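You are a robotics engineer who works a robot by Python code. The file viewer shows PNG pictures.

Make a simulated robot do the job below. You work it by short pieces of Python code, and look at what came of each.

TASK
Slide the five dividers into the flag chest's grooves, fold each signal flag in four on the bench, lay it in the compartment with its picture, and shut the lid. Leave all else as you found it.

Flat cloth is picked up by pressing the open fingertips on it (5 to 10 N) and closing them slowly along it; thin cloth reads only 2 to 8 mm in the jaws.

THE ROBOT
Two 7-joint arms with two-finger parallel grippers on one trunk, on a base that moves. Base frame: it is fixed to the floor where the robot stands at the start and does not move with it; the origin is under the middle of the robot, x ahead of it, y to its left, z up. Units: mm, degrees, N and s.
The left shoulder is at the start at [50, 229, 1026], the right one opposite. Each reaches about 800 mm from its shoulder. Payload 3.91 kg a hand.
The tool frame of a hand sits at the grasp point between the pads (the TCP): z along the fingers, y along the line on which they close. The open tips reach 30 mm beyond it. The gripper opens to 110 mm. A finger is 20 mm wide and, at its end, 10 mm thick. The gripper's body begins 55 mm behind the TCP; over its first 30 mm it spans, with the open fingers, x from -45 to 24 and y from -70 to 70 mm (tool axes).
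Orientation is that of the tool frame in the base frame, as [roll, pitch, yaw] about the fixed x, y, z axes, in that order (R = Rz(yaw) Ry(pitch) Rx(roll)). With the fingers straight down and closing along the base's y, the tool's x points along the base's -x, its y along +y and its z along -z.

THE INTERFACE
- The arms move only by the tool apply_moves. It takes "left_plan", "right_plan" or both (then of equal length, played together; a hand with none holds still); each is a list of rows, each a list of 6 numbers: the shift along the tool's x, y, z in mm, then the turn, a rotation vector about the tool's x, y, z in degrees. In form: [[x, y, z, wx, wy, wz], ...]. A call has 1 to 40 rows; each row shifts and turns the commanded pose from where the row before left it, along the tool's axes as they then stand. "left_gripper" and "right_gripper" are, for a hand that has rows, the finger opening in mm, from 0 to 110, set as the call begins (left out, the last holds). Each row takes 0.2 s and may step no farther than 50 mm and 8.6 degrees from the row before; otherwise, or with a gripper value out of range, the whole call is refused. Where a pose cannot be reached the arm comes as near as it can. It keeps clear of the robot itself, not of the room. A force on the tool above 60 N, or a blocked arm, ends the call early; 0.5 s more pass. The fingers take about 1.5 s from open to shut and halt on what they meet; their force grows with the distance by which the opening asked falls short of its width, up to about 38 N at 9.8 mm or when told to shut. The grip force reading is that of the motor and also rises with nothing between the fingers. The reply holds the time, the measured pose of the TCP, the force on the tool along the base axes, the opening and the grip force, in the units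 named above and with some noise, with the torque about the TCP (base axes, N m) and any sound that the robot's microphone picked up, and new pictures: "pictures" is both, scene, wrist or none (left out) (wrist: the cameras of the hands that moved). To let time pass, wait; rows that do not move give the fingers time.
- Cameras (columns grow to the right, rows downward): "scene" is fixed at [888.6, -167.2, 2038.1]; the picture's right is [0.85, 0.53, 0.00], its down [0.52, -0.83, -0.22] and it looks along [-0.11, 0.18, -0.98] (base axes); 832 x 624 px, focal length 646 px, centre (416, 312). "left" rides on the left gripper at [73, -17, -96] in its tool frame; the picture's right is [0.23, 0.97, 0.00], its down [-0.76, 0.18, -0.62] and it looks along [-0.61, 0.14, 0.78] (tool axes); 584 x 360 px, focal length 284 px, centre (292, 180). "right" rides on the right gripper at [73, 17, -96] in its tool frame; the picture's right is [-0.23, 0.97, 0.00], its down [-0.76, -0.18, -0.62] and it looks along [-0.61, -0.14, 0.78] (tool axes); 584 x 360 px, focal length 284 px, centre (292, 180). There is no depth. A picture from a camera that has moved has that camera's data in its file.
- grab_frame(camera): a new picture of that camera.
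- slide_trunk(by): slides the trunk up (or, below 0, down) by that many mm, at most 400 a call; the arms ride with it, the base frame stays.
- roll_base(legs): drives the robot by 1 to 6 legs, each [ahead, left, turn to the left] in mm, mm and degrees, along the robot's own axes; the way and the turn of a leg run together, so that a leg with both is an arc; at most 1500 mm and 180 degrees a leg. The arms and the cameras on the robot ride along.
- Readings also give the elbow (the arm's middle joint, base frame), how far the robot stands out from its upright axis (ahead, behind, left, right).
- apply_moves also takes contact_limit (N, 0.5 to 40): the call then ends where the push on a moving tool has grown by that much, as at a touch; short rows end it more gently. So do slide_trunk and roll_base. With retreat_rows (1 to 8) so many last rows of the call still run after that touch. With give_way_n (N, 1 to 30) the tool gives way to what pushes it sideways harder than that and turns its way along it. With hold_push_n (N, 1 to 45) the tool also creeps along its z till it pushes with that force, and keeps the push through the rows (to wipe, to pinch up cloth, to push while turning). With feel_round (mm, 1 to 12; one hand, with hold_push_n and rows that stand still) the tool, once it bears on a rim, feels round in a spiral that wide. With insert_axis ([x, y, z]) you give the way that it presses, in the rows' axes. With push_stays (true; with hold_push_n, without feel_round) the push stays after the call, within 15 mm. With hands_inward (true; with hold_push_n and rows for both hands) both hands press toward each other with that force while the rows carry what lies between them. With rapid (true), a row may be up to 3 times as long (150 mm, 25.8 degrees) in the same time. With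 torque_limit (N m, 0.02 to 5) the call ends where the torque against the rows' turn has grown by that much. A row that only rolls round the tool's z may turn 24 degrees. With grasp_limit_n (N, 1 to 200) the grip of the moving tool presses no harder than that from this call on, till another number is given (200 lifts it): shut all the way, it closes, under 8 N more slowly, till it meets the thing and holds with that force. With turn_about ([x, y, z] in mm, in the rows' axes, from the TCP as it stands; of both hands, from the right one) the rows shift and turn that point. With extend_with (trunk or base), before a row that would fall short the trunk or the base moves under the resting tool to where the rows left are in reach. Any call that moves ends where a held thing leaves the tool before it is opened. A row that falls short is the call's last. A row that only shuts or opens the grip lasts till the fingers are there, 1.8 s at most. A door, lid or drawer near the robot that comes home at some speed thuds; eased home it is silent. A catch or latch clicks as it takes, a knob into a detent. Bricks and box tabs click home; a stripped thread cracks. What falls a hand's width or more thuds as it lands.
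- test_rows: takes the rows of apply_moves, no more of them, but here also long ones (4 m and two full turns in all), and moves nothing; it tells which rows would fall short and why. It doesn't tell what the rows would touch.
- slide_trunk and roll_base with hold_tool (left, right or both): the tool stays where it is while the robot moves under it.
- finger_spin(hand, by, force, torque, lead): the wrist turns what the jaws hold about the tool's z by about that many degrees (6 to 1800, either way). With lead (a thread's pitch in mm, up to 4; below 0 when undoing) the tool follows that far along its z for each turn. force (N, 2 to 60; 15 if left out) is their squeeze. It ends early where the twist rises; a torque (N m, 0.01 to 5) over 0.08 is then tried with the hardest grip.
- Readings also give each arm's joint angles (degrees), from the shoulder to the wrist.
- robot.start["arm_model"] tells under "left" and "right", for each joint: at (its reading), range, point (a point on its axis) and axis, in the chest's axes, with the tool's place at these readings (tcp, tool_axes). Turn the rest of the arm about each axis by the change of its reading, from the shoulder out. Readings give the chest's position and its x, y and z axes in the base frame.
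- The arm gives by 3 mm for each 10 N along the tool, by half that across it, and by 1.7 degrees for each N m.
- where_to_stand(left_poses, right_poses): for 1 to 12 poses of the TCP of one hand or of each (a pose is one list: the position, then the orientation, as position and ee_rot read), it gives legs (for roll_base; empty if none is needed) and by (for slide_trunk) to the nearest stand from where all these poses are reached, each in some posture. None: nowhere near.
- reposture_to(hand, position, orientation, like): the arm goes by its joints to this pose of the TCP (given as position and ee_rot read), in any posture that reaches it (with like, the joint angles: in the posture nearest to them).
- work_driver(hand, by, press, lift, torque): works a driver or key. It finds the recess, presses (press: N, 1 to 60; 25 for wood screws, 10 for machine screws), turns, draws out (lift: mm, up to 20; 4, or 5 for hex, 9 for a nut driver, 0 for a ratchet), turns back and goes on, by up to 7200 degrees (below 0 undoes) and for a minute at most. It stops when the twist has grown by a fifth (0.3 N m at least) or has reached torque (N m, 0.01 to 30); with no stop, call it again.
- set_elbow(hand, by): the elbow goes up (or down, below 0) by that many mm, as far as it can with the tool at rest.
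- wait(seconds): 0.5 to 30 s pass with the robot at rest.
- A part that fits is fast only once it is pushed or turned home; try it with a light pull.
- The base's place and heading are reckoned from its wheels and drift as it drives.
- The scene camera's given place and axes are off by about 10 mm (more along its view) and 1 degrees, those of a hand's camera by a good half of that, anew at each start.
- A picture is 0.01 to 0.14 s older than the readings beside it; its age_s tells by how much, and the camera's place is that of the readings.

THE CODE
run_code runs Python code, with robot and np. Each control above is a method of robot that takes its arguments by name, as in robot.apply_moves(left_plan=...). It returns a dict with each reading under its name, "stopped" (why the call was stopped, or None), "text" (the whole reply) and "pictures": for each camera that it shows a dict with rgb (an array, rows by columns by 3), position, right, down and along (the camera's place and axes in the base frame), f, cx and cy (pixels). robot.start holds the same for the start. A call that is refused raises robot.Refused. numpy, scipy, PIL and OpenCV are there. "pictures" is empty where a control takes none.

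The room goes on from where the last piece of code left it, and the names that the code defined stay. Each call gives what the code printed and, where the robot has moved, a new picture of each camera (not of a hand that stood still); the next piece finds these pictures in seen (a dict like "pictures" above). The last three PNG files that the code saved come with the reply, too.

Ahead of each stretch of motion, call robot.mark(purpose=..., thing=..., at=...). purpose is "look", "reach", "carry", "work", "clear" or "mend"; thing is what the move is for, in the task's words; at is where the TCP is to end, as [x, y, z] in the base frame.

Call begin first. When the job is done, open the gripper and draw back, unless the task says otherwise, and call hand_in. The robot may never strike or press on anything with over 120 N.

Request:
begin()

```text
The code runs in /workdir/runs/start0.
t: 0.0
left_position: [390.7, 141.9, 1259.0]
left_ee_rot: [-179.9, -0.2, 179.7]
left_wrist_force: [0.0, 0.0, 0.0]
left_wrist_torque: [0.0, 0.0, 0.0]
left_gripper_width: 110.2
left_gripper_force: 0.1
left_joint angles: [158.6, 14.1, -127.8, 59.0, -28.0, 115.4, -144.2]
left_elbow: [172.0, 289.0, 1305.0]
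right_position: [357.6, -208.0, 1216.8]
right_ee_rot: [-179.7, -0.3, -179.9]
right_wrist_force: [0.0, 0.0, 0.0]
right_wrist_torque: [0.0, 0.0, 0.0]
right_gripper_width: 110.2
right_gripper_force: 0.0
right_joint angles: [164.1, 30.3, -127.9, 80.8, -33.4, 110.6, -141.1]
right_elbow: [137.0, -372.0, 1287.0]
trunk travel left (down, up): [-246.0, 257.0]
robot x, y, heading: [0.1, 1.1, 0.1]
stands out: [440.0, 300.0, 360.0, 450.0]
chest position: [0.0, -0.1, 1025.8]
chest axes: [[1.0, 0.0, 0.0], [0.0, 1.0, 0.0], [0.0, 0.0, 1.0]]
at 0 s; pictures: scene, right, left
```

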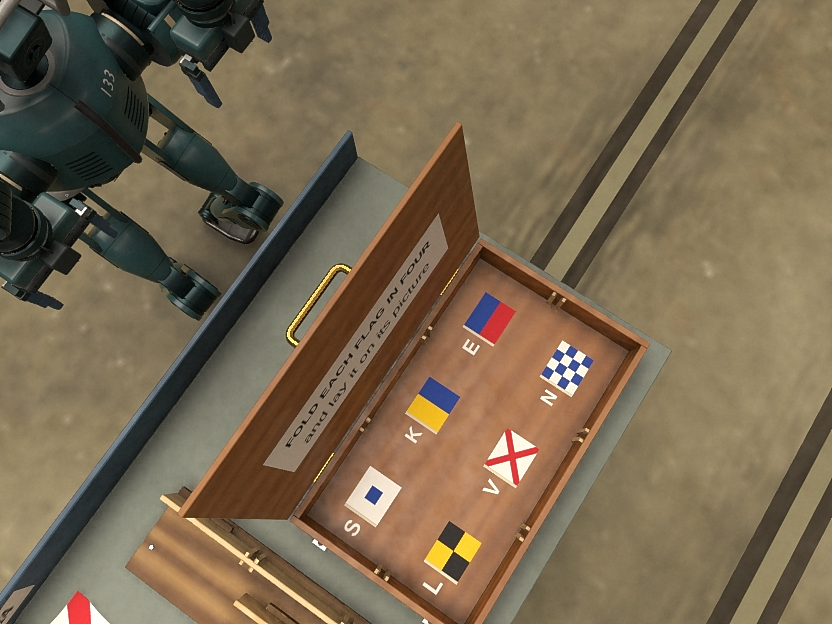

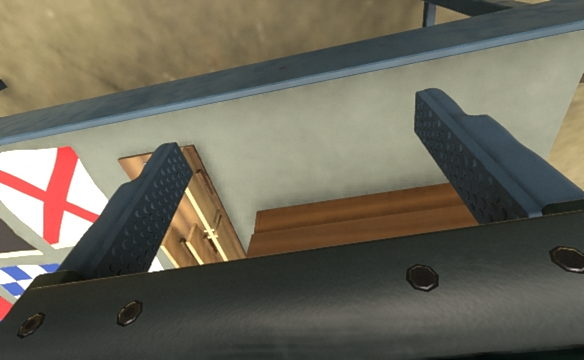

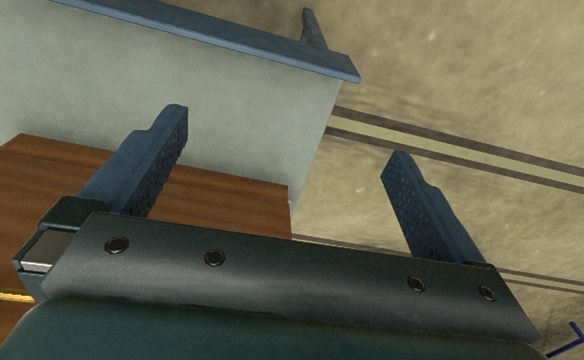

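```python
from PIL import Image
import json
print(robot.start.keys())
for k,v in robot.start.items():
    if k not in ('pictures','text'): print(k, v)
for n,p in robot.start['pictures'].items():
    print(n, {k:v for k,v in p.items() if k!='rgb'})
im=Image.fromarray(robot.start['pictures']['scene']['rgb']); im.resize((1664,1248),Image.LANCZOS).save('s0.png')
Image.fromarray(robot.start['pictures']['right']['rgb']).resize((1752,1080),Image.LANCZOS).save('r0.png')
Image.fromarray(robot.start['pictures']['left']['rgb']).resize((1752,1080),Image.LANCZOS).save('l0.png')
print([m for m in dir(robot) if not m.startswith('_')])
```

```text
dict_keys(['stopped', 'text', 't', 'left_position', 'left_ee_rot', 'left_wrist_force', 'left_wrist_torque', 'left_gripper_width', 'left_gripper_force', 'left_joint angles', 'left_elbow', 'right_position', 'right_ee_rot', 'right_wrist_force', 'right_wrist_torque', 'right_gripper_width', 'right_gripper_force', 'right_joint angles', 'right_elbow', 'trunk travel left (down, up)', 'robot x, y, heading', 'stands out', 'chest position', 'chest axes', 'pictures', 'arm_model'])
stopped None
t 0.0
left_position [390.7, 141.9, 1259.0]
left_ee_rot [-179.9, -0.2, 179.7]
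left_wrist_force [0.0, 0.0, 0.0]
left_wrist_torque [0.0, 0.0, 0.0]
left_gripper_width 110.2
left_gripper_force 0.1
left_joint angles [158.6, 14.1, -127.8, 59.0, -28.0, 115.4, -144.2]
left_elbow [172.0, 289.0, 1305.0]
right_position [357.6, -208.0, 1216.8]
right_ee_rot [-179.7, -0.3, -179.9]
right_wrist_force [0.0, 0.0, 0.0]
right_wrist_torque [0.0, 0.0, 0.0]
right_gripper_width 110.2
right_gripper_force 0.0
right_joint angles [164.1, 30.3, -127.9, 80.8, -33.4, 110.6, -141.1]
right_elbow [137.0, -372.0, 1287.0]
trunk travel left (down, up) [-246.0, 257.0]
robot x, y, heading [0.1, 1.1, 0.1]
stands out [440.0, 300.0, 360.0, 450.0]
chest position [0.0, -0.1, 1025.8]
chest axes [[1.0, 0.0, 0.0], [0.0, 1.0, 0.0], [0.0, 0.0, 1.0]]
arm_model {'left': {'at': [158.64, 14.14, -127.84, 59.04, -27.97, 115.44, -144.2], 'range': [[-66.0, 170.0], [-23.0, 147.0], [-147.0, 147.0], [2.0, 144.0], [-164.0, 164.0], [-115.0, 115.0], [-172.0, 172.0]], 'point': [[50.0, 164.6, 0.0], [50.0, 229.0, 0.0], [82.8, 251.7, 84.0], [172.3, 289.4, 279.1], [242.0, 250.5, 336.0], [391.4, 142.2, 423.1], [391.1, 142.1, 368.1]], 'axis': [[0.0, -1.0, 0.0], [-0.9313, 0.0, 0.3643], [-0.3532, -0.2444, -0.9031], [0.6809, 0.5949, -0.4273], [-0.7319, 0.5309, -0.4271], [0.5886, 0.8084, -0.0037], [0.0043, 0.0015, 1.0]], 'slides': [False, False, False, False, False, False, False], 'tcp': [390.5, 142.0, 233.2], 'tool_axes': [[-1.0, 0.0045, 0.0043], [0.0045, 1.0, -0.0015], [-0.0043, -0.0015, -1.0]]}, 'right': {'at': [164.11, 30.34, -127.91, 80.77, -33.36, 110.62, -141.08], 'range': [[-66.0, 170.0], [-23.0, 147.0], [-147.0, 147.0], [2.0, 144.0], [-164.0, 164.0], [-115.0, 115.0], [-172.0, 172.0]], 'point': [[50.0, -164.6, 0.0], [50.0, -229.0, 0.0], [72.0, -276.0, 77.2], [137.3, -372.0, 261.6], [209.6, -327.4, 310.5], [358.4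, -206.8, 380.9], [358.1, -207.1, 325.9]], 'axis': [[0.0, -1.0, 0.0], [0.9618, 0.0, -0.2738], [0.2363, -0.5052, 0.8301], [-0.6738, 0.5303, 0.5145], [0.7289, 0.5911, 0.3454], [-0.6293, 0.7771, -0.0017], [-0.0046, -0.0059, -1.0]], 'slides': [False, False, False, False, False, False, False], 'tcp': [357.5, -207.9, 190.9], 'tool_axes': [[-1.0, -0.0013, 0.0046], [-0.0014, 1.0, -0.0059], [-0.0046, -0.0059, -1.0]]}}
scene {'position': array([ 888.6, -167.2, 2038.1]), 'right': array([0.8477, 0.5305, 0.    ]), 'down': array([ 0.5181, -0.8278, -0.2152]), 'along': array([-0.1142,  0.1824, -0.9766]), 'f': 645.8, 'cx': 416.0, 'cy': 312.0, 'age_s': 0.044}
right {'position': array([ 286.1, -190.4, 1312.1]), 'right': array([ 0.2254,  0.9742, -0.0065]), 'down': array([ 0.765 , -0.1729,  0.6205]), 'along': array([ 0.6033, -0.1447, -0.7843]), 'f': 284.5, 'cx': 292.0, 'cy': 180.0, 'age_s': 0.038}
left {'position': array([ 318.2,  125.3, 1354.8]), 'right': array([-2.234e-01,  9.748e-01, -1.000e-04]), 'down': array([0.7651, 0.1753, 0.6196]), 'along': array([ 0.604 ,  0.1383, -0.785 ]), 'f': 284.5, 'cx': 292.0, 'cy': 180.0, 'age_s': 0.046}
['Refused', 'start']
at 0 s; pictures: s0.png, r0.png, l0.png
```

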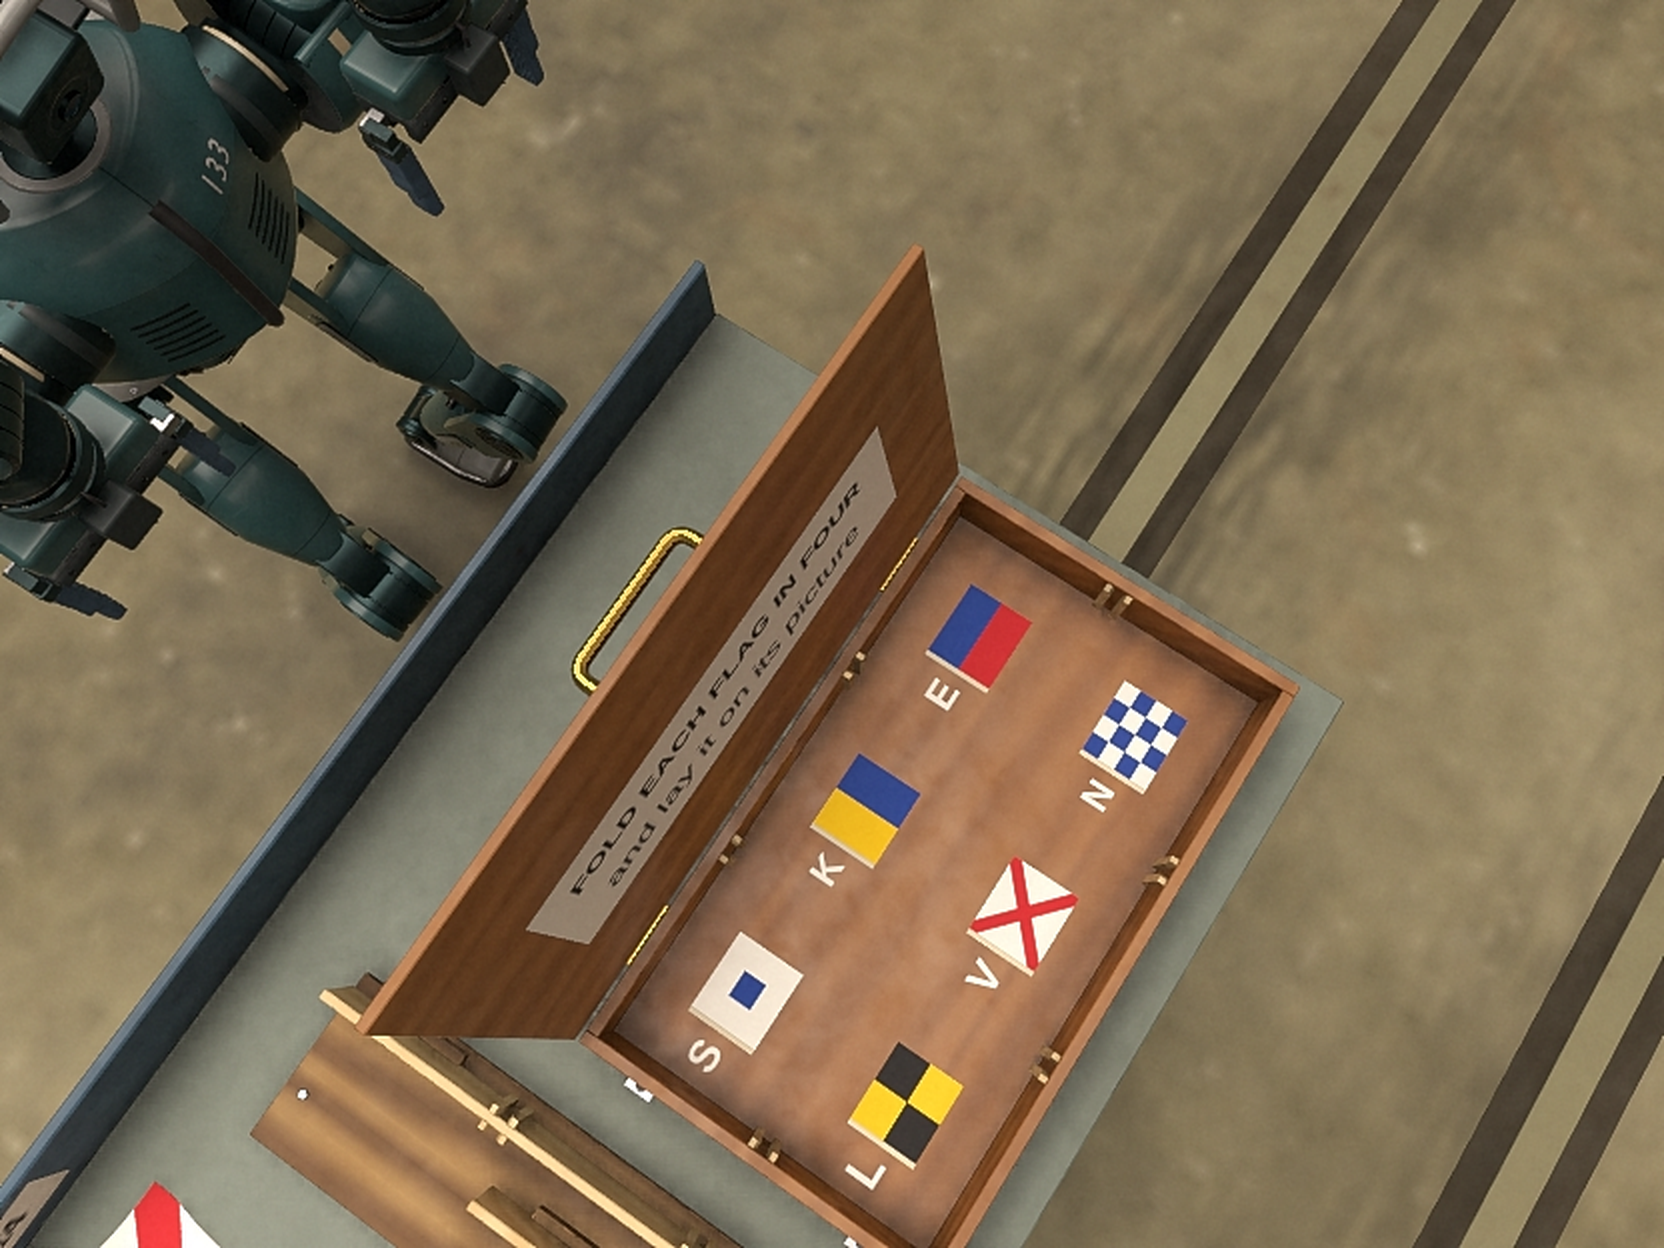

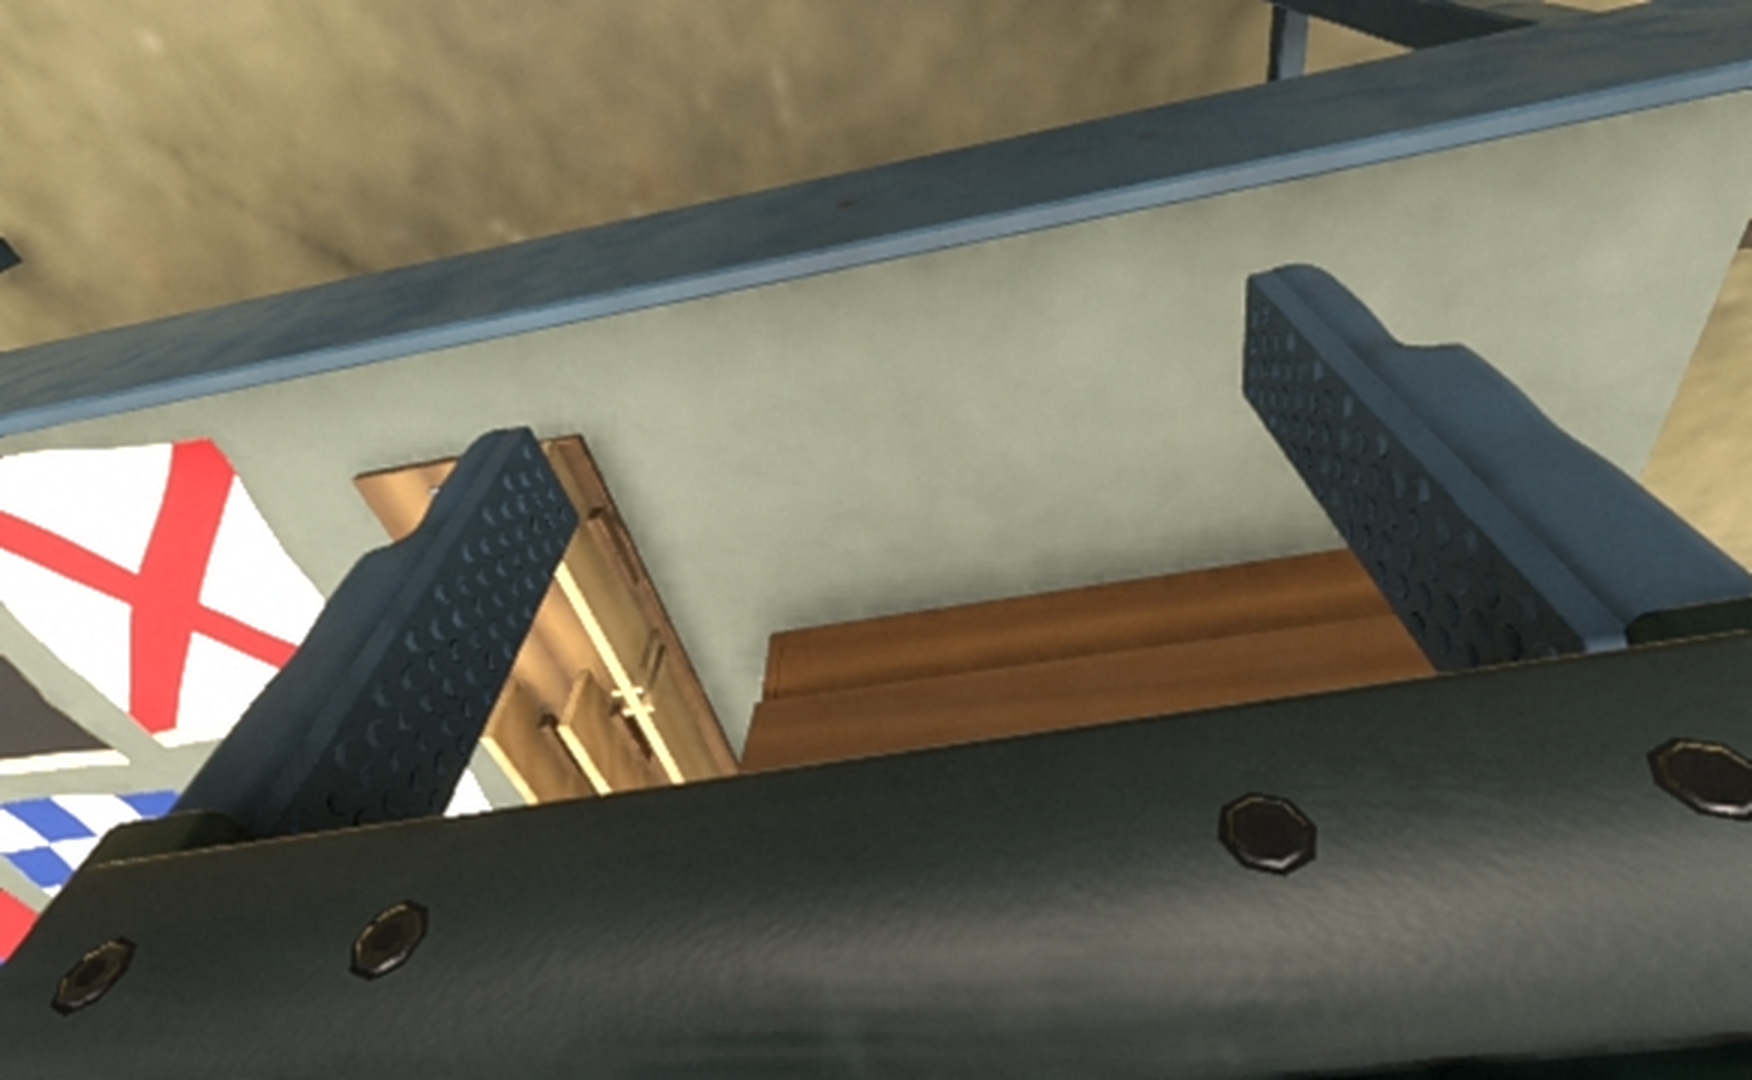

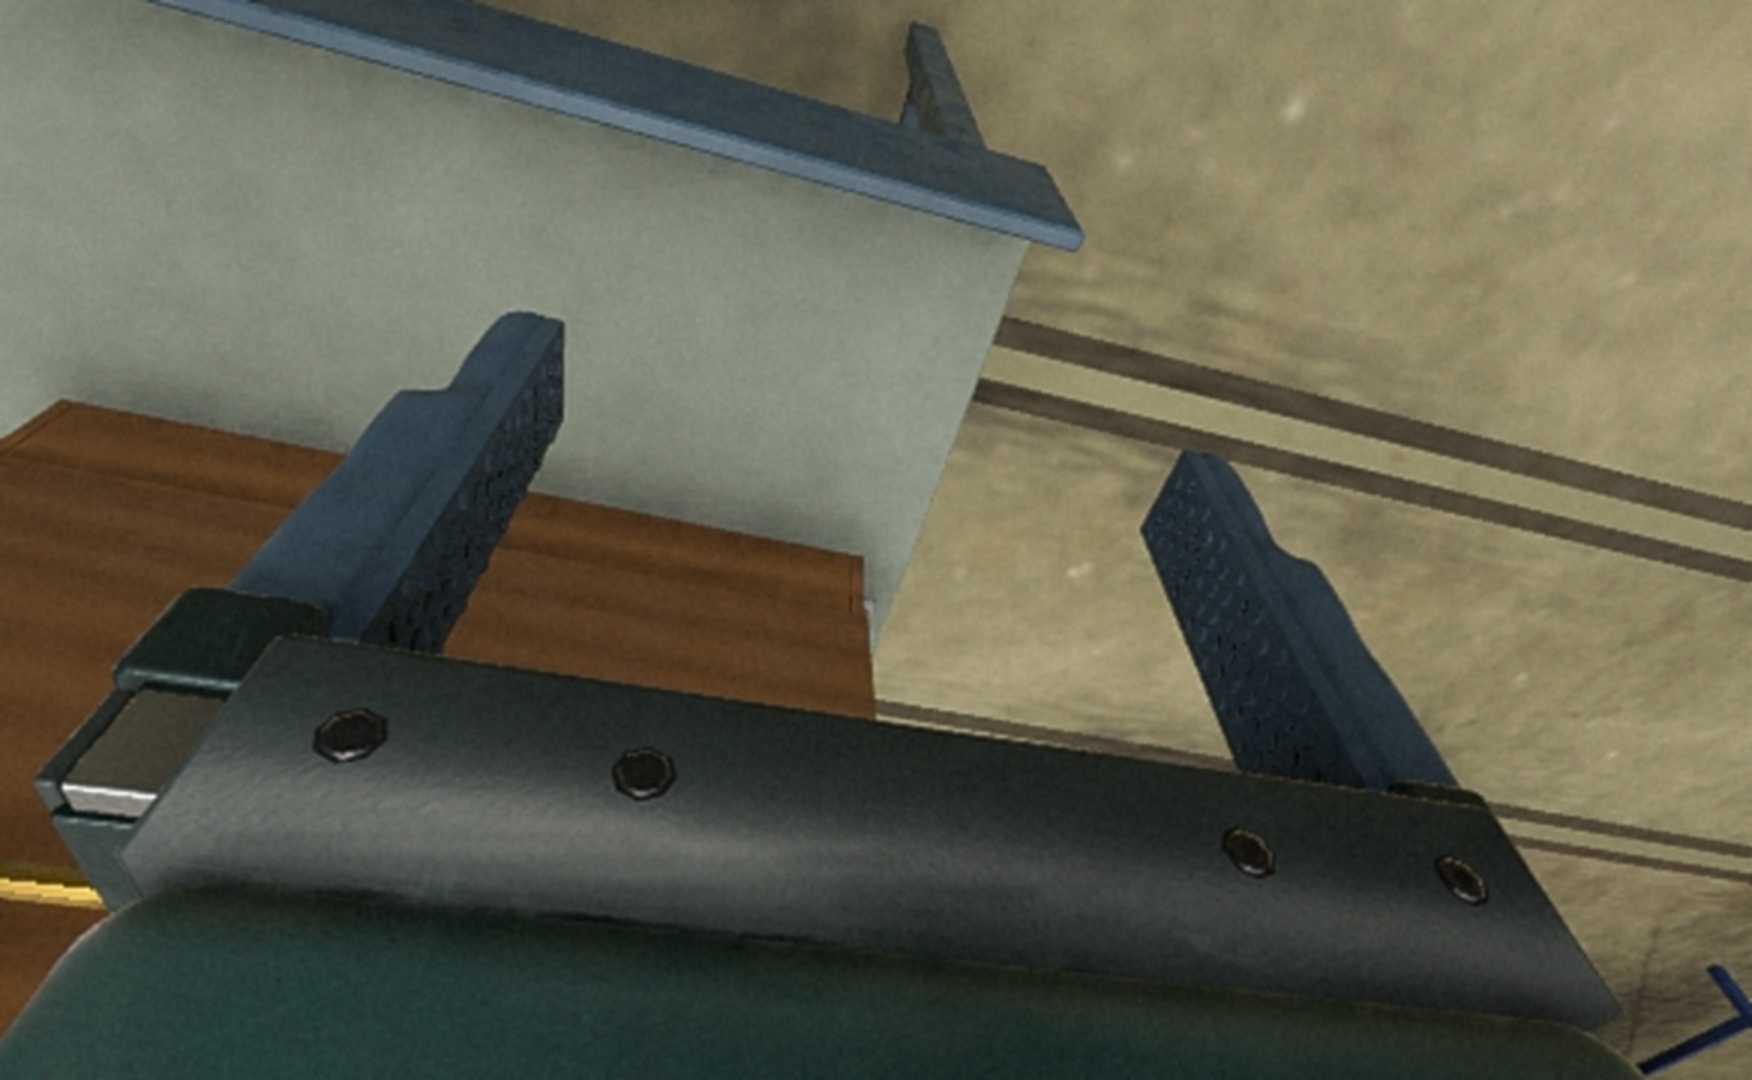

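```python
import cv2
from scipy.spatial.transform import Rotation as Rot
np.set_printoptions(precision=1,suppress=True,linewidth=160)
def ray(p,u,v):
    d=np.array(p['along'])+np.array(p['right'])*(u-p['cx'])/p['f']+np.array(p['down'])*(v-p['cy'])/p['f']
    return np.array(p['position'],float), d/np.linalg.norm(d)
def onz(p,u,v,z):
    o,d=ray(p,u,v); return o+d*(z-o[2])/d[2]
def proj(p,X):
    X=np.asarray(X,float)-p['position']
    w=X@p['along']
    return np.stack([p['cx']+p['f']*(X@p['right'])/w, p['cy']+p['f']*(X@p['down'])/w],-1)
def tri(*obs):
    A=np.zeros((3,3));b=np.zeros(3);R=[]
    for p,u,v in obs:
        o,d=ray(p,u,v);M=np.eye(3)-np.outer(d,d);A+=M;b+=M@o;R.append((o,M))
    X=np.linalg.solve(A,b)
    return X,[round(float(np.linalg.norm(M@(X-o))),1) for o,M in R]
P0=robot.start['pictures'];S0=P0['scene'];R0=P0['right'];L0=P0['left']
print('lip top',tri((S0,350,131),(L0,360,80)))
print('chest back bottom y-',tri((R0,772/3,633/3),(L0,62/3,402/3)))
print('rack corner',tri((S0,251/2,1133/2),(R0,355/3,476/3)))
print('V corner',tri((S0,157/2,1183/2),(R0,208/3,438/3)))
print('rack corner2',tri((S0,370/2,973/2),(R0,580/3,436/3)))
```

```text
lip top (array([452.3, 278.9, 882.9]), [7.5, 7.5])
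chest back bottom y- (array([ 757.1, -392.3,  797.7]), [2.0, 2.0])
rack corner (array([ 541.6, -623.8,  802.6]), [12.7, 12.7])
V corner (array([ 492.8, -703.9,  801.4]), [14.9, 14.9])
rack corner2 (array([ 549.7, -456.6,  793.9]), [12.2, 12.2])
at 0 s; pictures: none, as the robot has not moved
```

```python
from PIL import ImageDraw
def plan(p,z,x0,x1,y0,y1,s=1.0,grid=100,name=None):
    # image: columns = +y to the right?? we view from the front (robot facing -x): right=+y, down=+x
    W=int((y1-y0)*s);H=int((x1-x0)*s)
    yy,xx=np.meshgrid(y0+(np.arange(W)+.5)/s,x0+(np.arange(H)+.5)/s)
    X=np.stack([xx,yy,np.full_like(xx,z)],-1)
    uv=proj(p,X).astype(np.float32)
    w=(X-p['position'])@p['along']
    uv[w<=0]=-100
    img=cv2.remap(p['rgb'],uv[...,0]-.5,uv[...,1]-.5,cv2.INTER_CUBIC)
    im=Image.fromarray(img);d=ImageDraw.Draw(im)
    if grid:
        for x in range(int(np.ceil(x0/grid))*grid,int(x1),grid):
            d.line([(0,(x-x0)*s),(12,(x-x0)*s)],fill=(0,255,255)); d.text((14,(x-x0)*s-5),str(x),fill=(0,255,255))
            for y in range(int(np.ceil(y0/grid))*grid,int(y1),grid):
                u=(y-y0)*s;v=(x-x0)*s
                d.line([(u-3,v),(u+3,v)],fill=(0,255,255));d.line([(u,v-3),(u,v+3)],fill=(0,255,255))
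        for y in range(int(np.ceil(y0/grid))*grid,int(y1),grid):
            d.text(((y-y0)*s-10,2),str(y),fill=(0,255,255))
    if name: im.save(name)
    return im
plan(S0,800,200,1500,-1200,600,0.8,name='a.png')
plan(R0,800,200,1500,-1800,400,0.7,name='b.png')
plan(S0,0,-1000,2500,-1500,2000,0.35,grid=250,name='c.png')
```

```text
at 0 s; pictures: a.png, b.png, c.png
```

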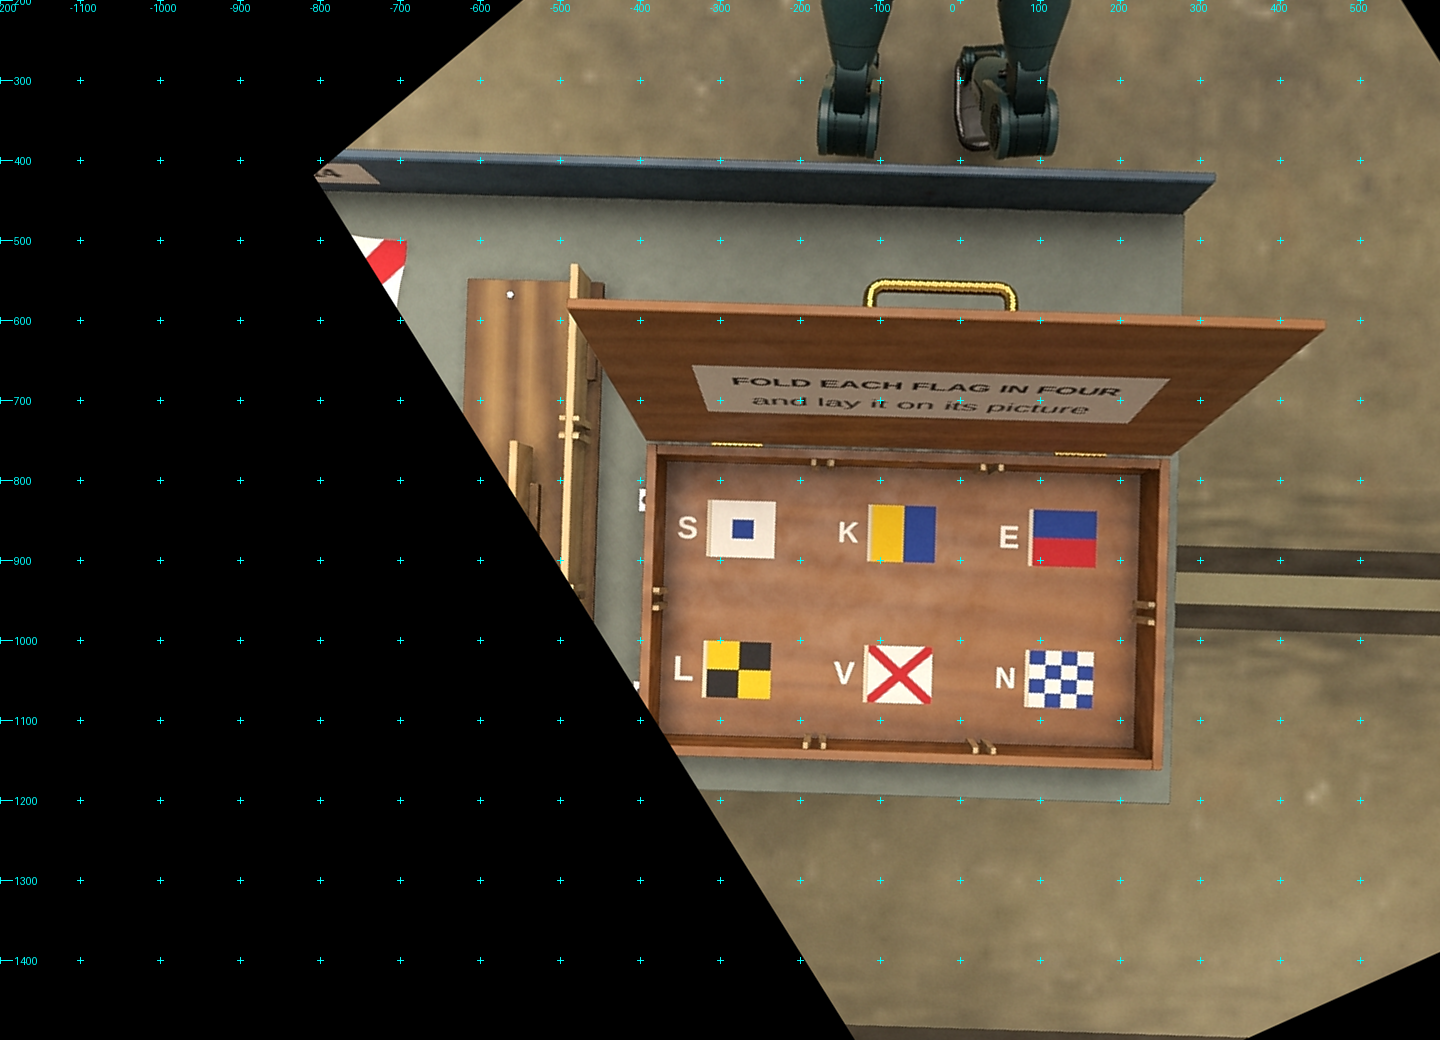

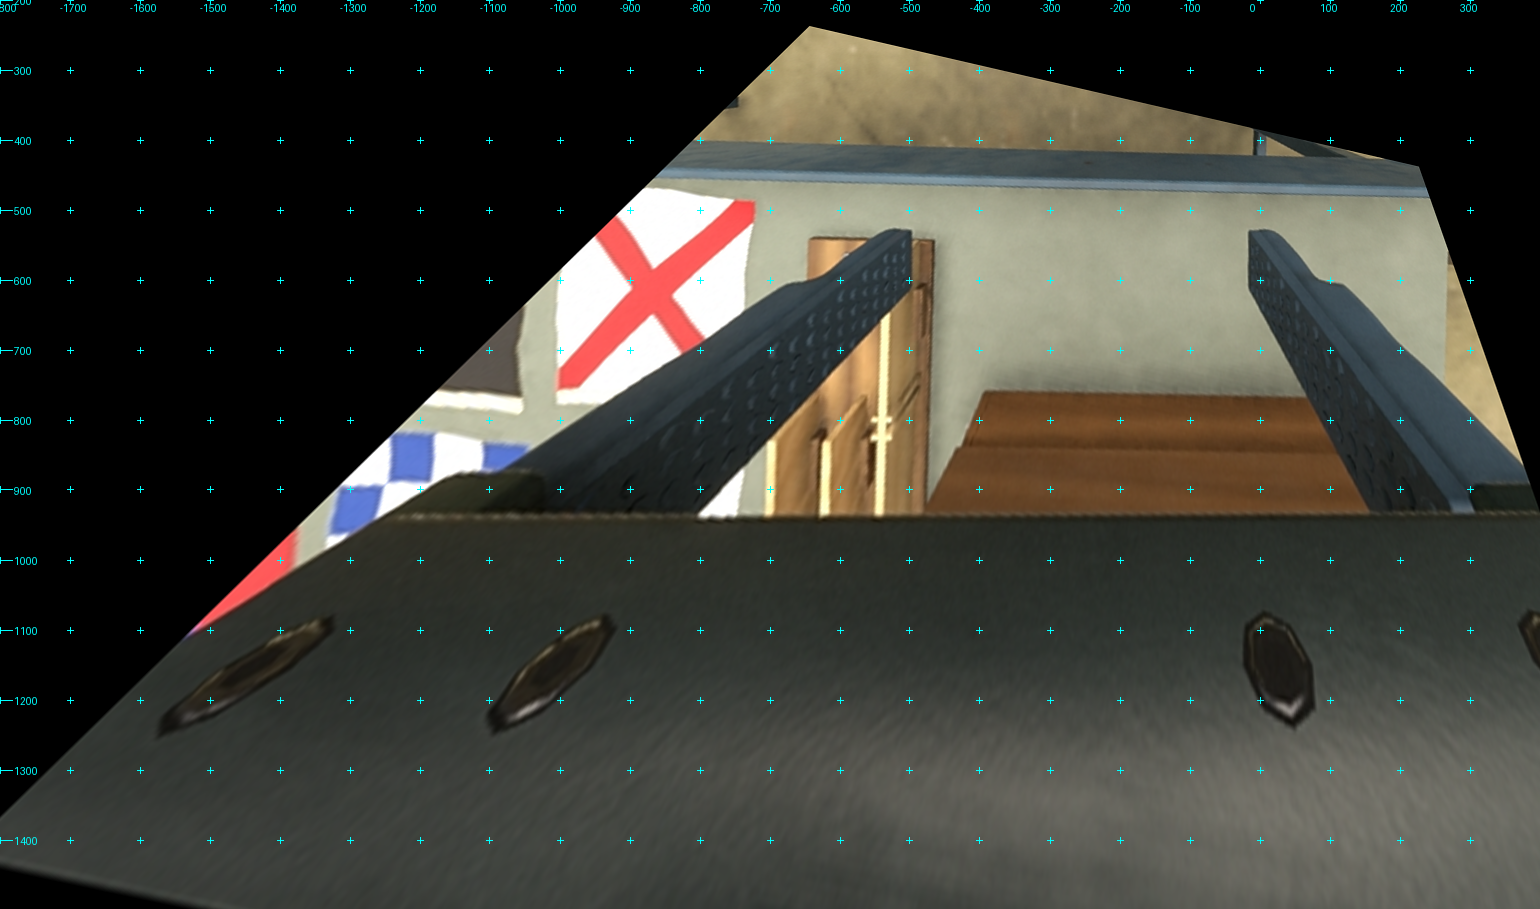

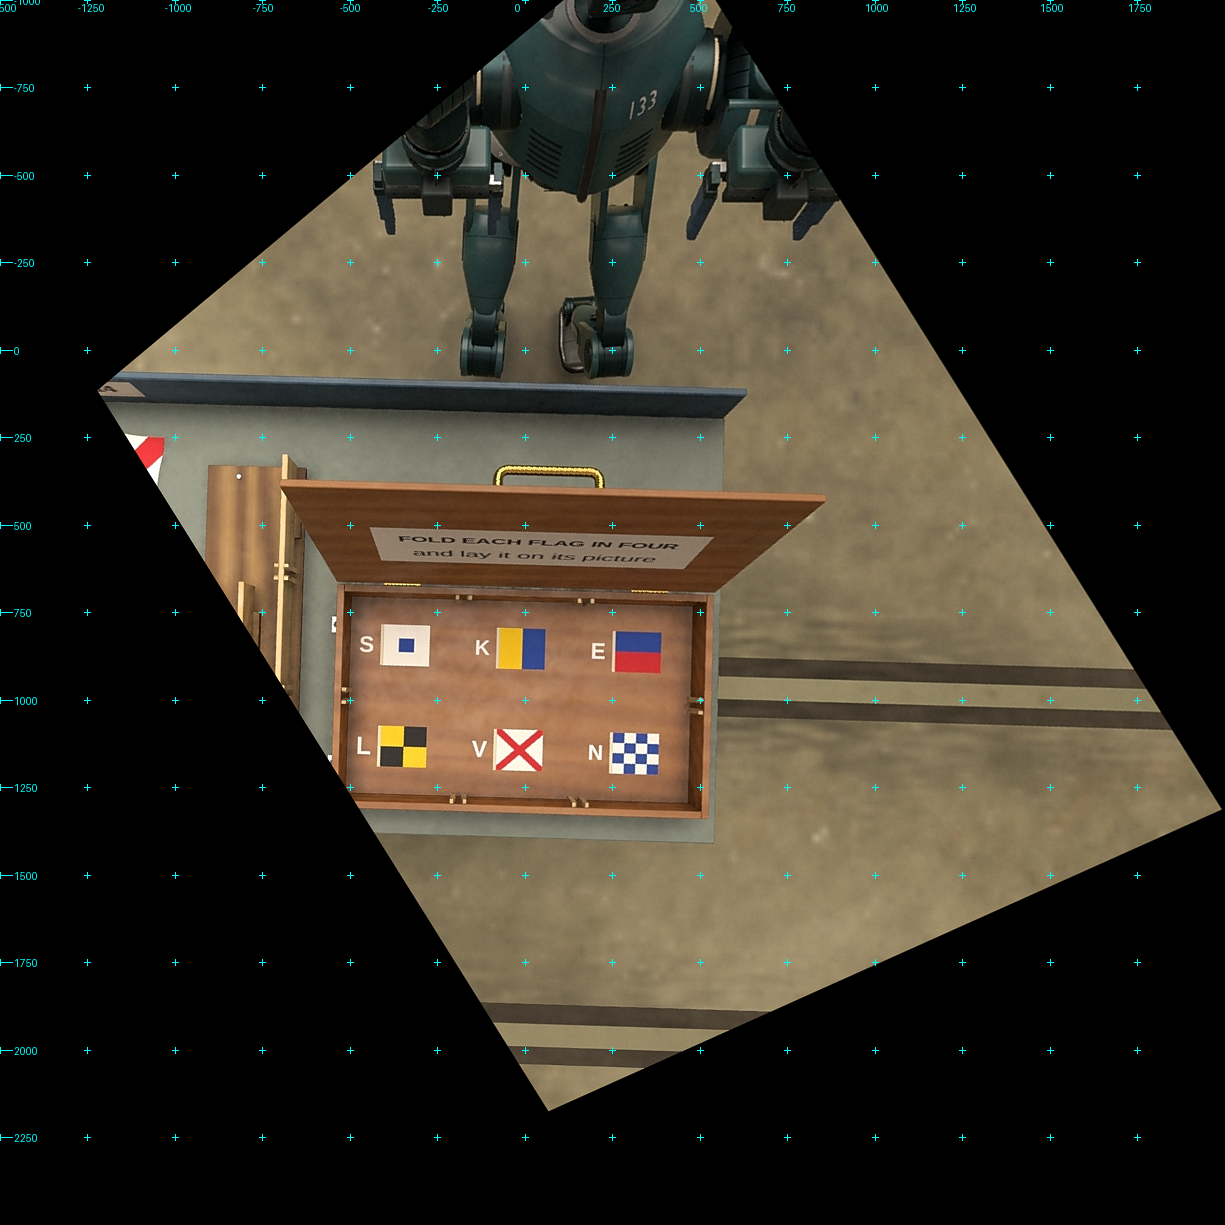

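```python
print(onz(L0,1715/3,968/3,0), onz(L0,1645/3,1070/3,0), onz(L0,1750/3,1020/3,0))
plan(L0,0,-500,3500,-1000,3500,0.3,grid=250,name='a.png')
plan(L0,800,200,1500,-800,700,0.7,name='b.png')
```

```text
[2511.7 3507.9    0. ] [3288.9 3934.     0. ] [2817.5 3957.5    0. ]
at 0 s; pictures: a.png, b.png
```

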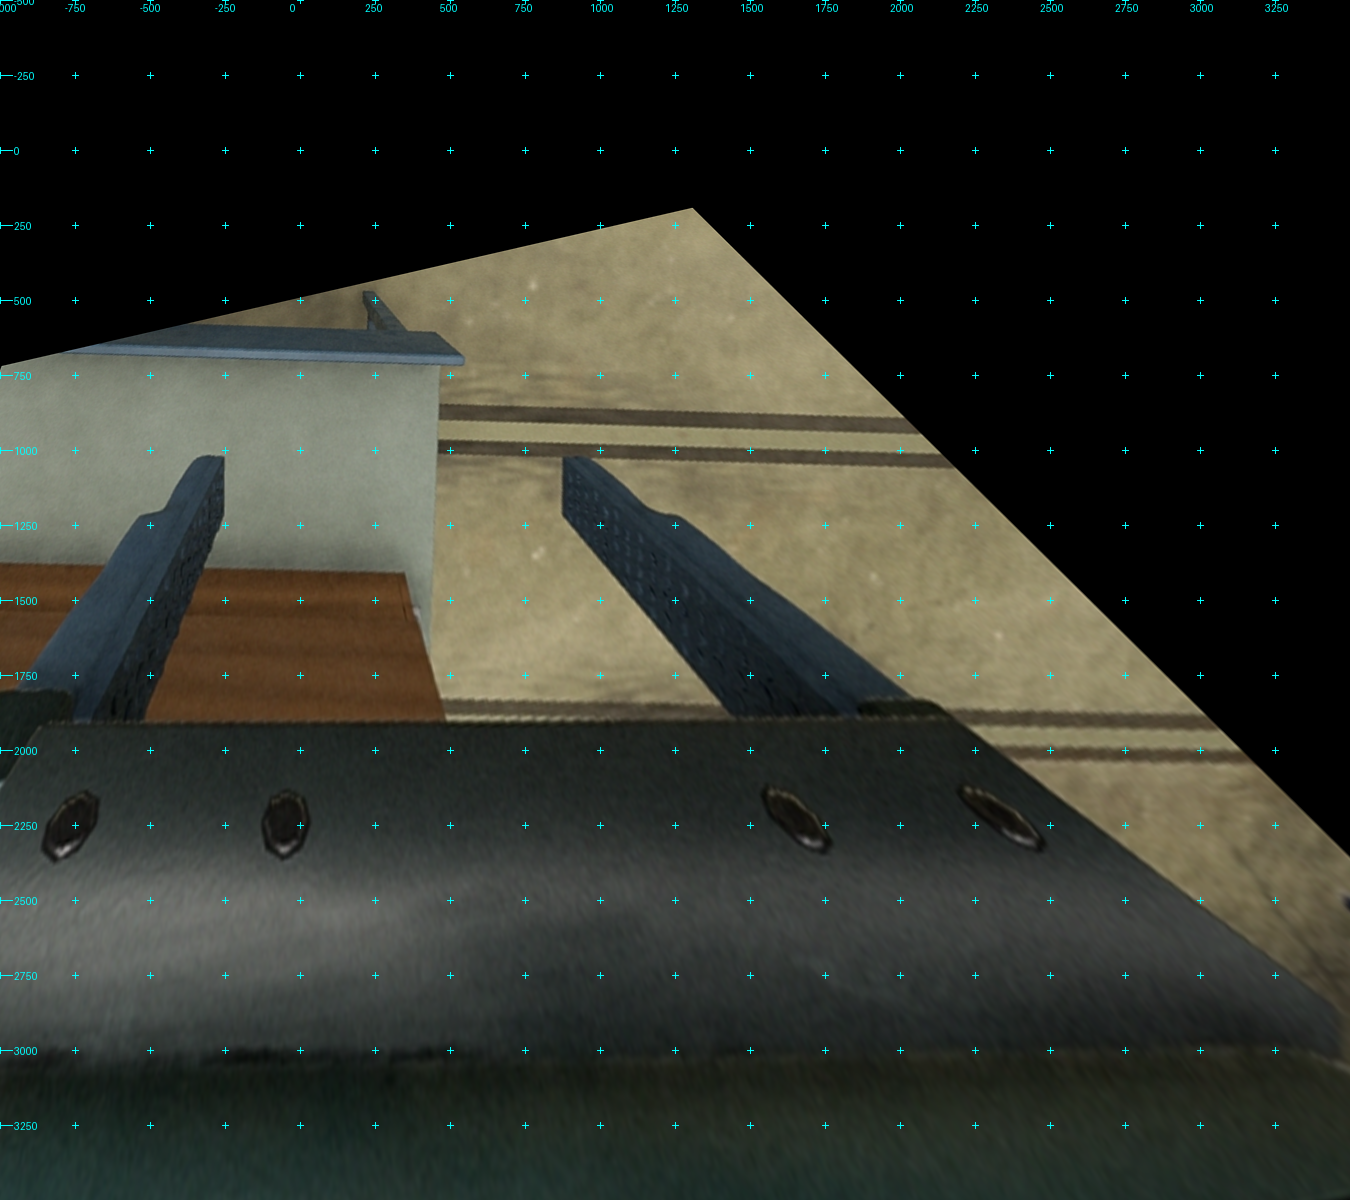

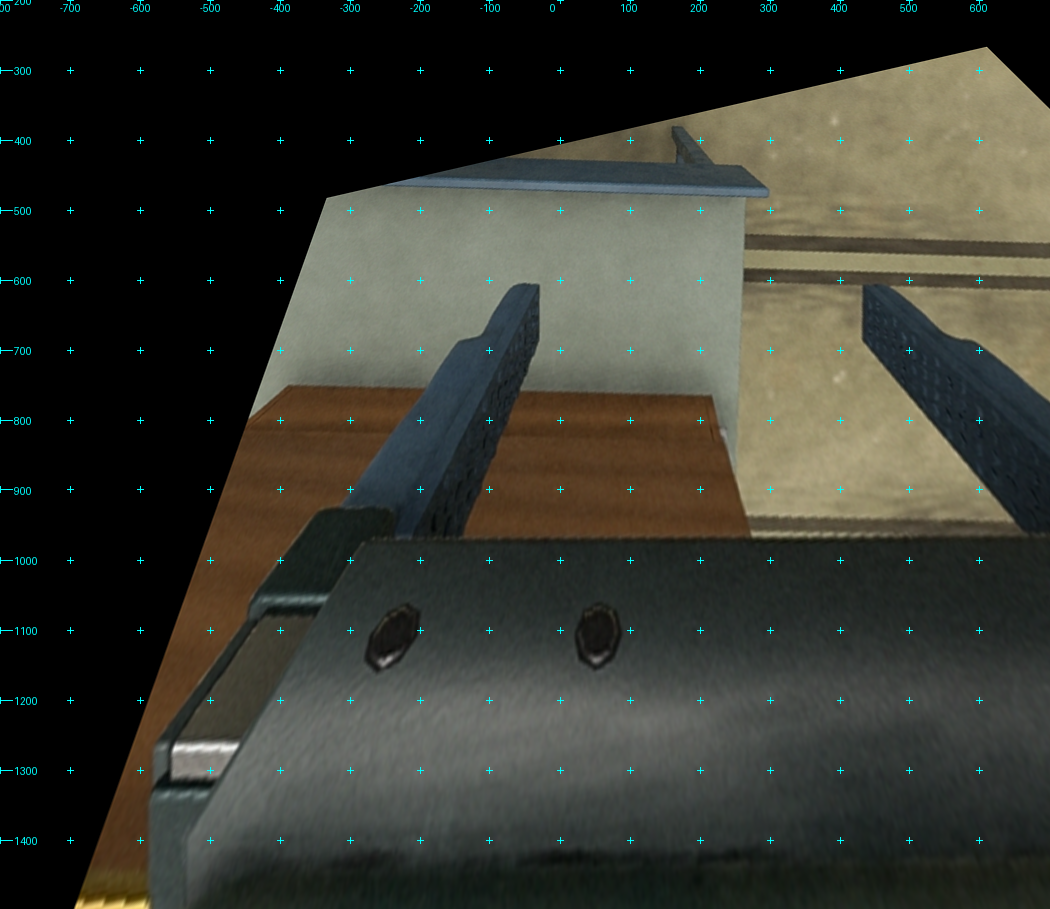

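```python
def show(r,keys=None):
    print(r['text'])
robot.mark(purpose='reach',thing='long divider (drive round to the front of the bench)',at=[1200,-480,1220])
r=robot.roll_base(legs=[[0,170,0],[0,1280,-90]])
show(r)
R1=robot.grab_frame(camera='right')['pictures']['right'];L1=robot.grab_frame(camera='left')['pictures']['left']
```

```text
t: 13.1
left_position: [969.6, 599.7, 1259.0]
left_ee_rot: [-179.9, -0.2, 87.2]
left_wrist_force: [0.4, 0.1, 0.0]
left_wrist_torque: [-0.01, 0.05, 0.0]
left_gripper_width: 110.2
left_gripper_force: 0.1
left_joint angles: [158.6, 14.1, -127.8, 59.0, -28.0, 115.4, -144.2]
left_elbow: [1126.1, 810.8, 1305.1]
right_position: [621.5, 648.4, 1216.8]
right_ee_rot: [-179.6, -0.3, 87.6]
right_wrist_force: [0.1, 0.1, 0.0]
right_wrist_torque: [-0.02, 0.01, -0.01]
right_gripper_width: 110.2
right_gripper_force: 0.0
right_joint angles: [164.1, 30.3, -127.9, 80.8, -33.4, 110.6, -141.1]
right_elbow: [466.9, 876.0, 1286.9]
trunk travel left (down, up): [-246.0, 257.0]
robot x, y, heading: [843.7, 995.9, -92.5]
stands out: [440.0, 300.0, 360.0, 450.0]
chest position: [844.6, 996.2, 1025.8]
chest axes: [[-0.0441, -0.999, 0.0], [0.999, -0.0441, -0.0003], [0.0003, 0.0, 1.0]]
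cut short: leg 2
at 13 s; pictures: scene, right, left
```

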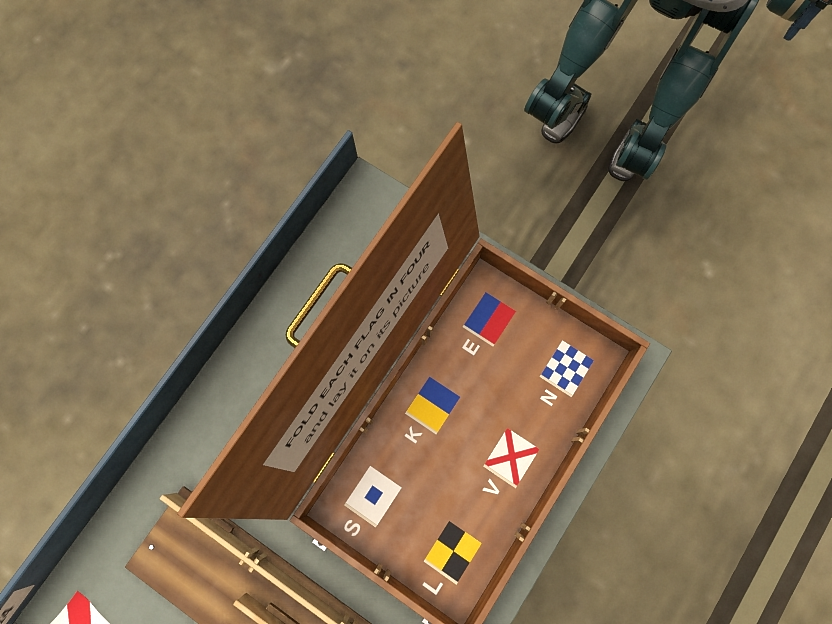

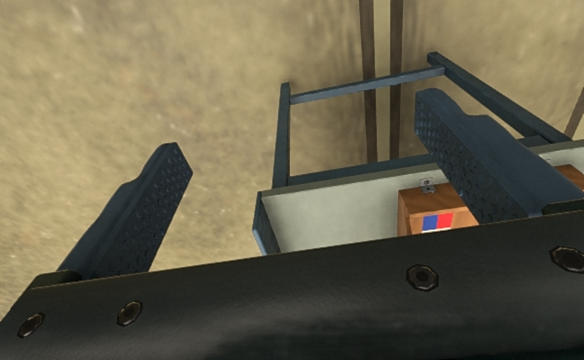

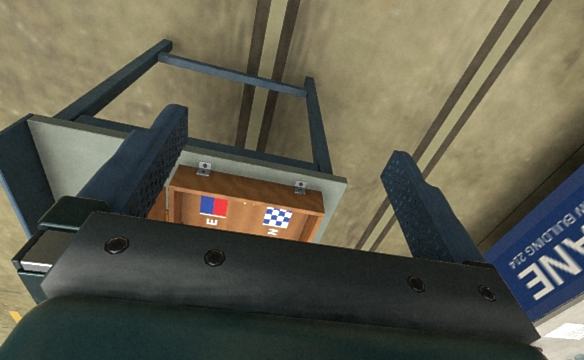

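```python
print(onz(L1,583,142,0),onz(L1,480,250,0))
print('legs',onz(L1,168,40,0),onz(L1,309,76,0),onz(R1,285,83,0),onz(R1,433,52,0))
print('corner',onz(L1,348,178,800),onz(L1,30,120,800))
plan(L1,0,-500,4000,-3000,1500,0.28,grid=250,name='a.png')
Image.fromarray(L1['rgb'][::-1,::-1]).resize((1752,1080),Image.LANCZOS).save('b.png')
```

```text
[2667.7  170.6    0. ] [2657.4 -782.3    0. ]
legs [473.8 290.3   0. ] [1113.5  249.3    0. ] [477.5 282.1   0. ] [1132.6  241.3    0. ]
corner [1168.9  273.5  800. ] [455.7 301.7 800. ]
at 13 s; pictures: a.png, b.png
```

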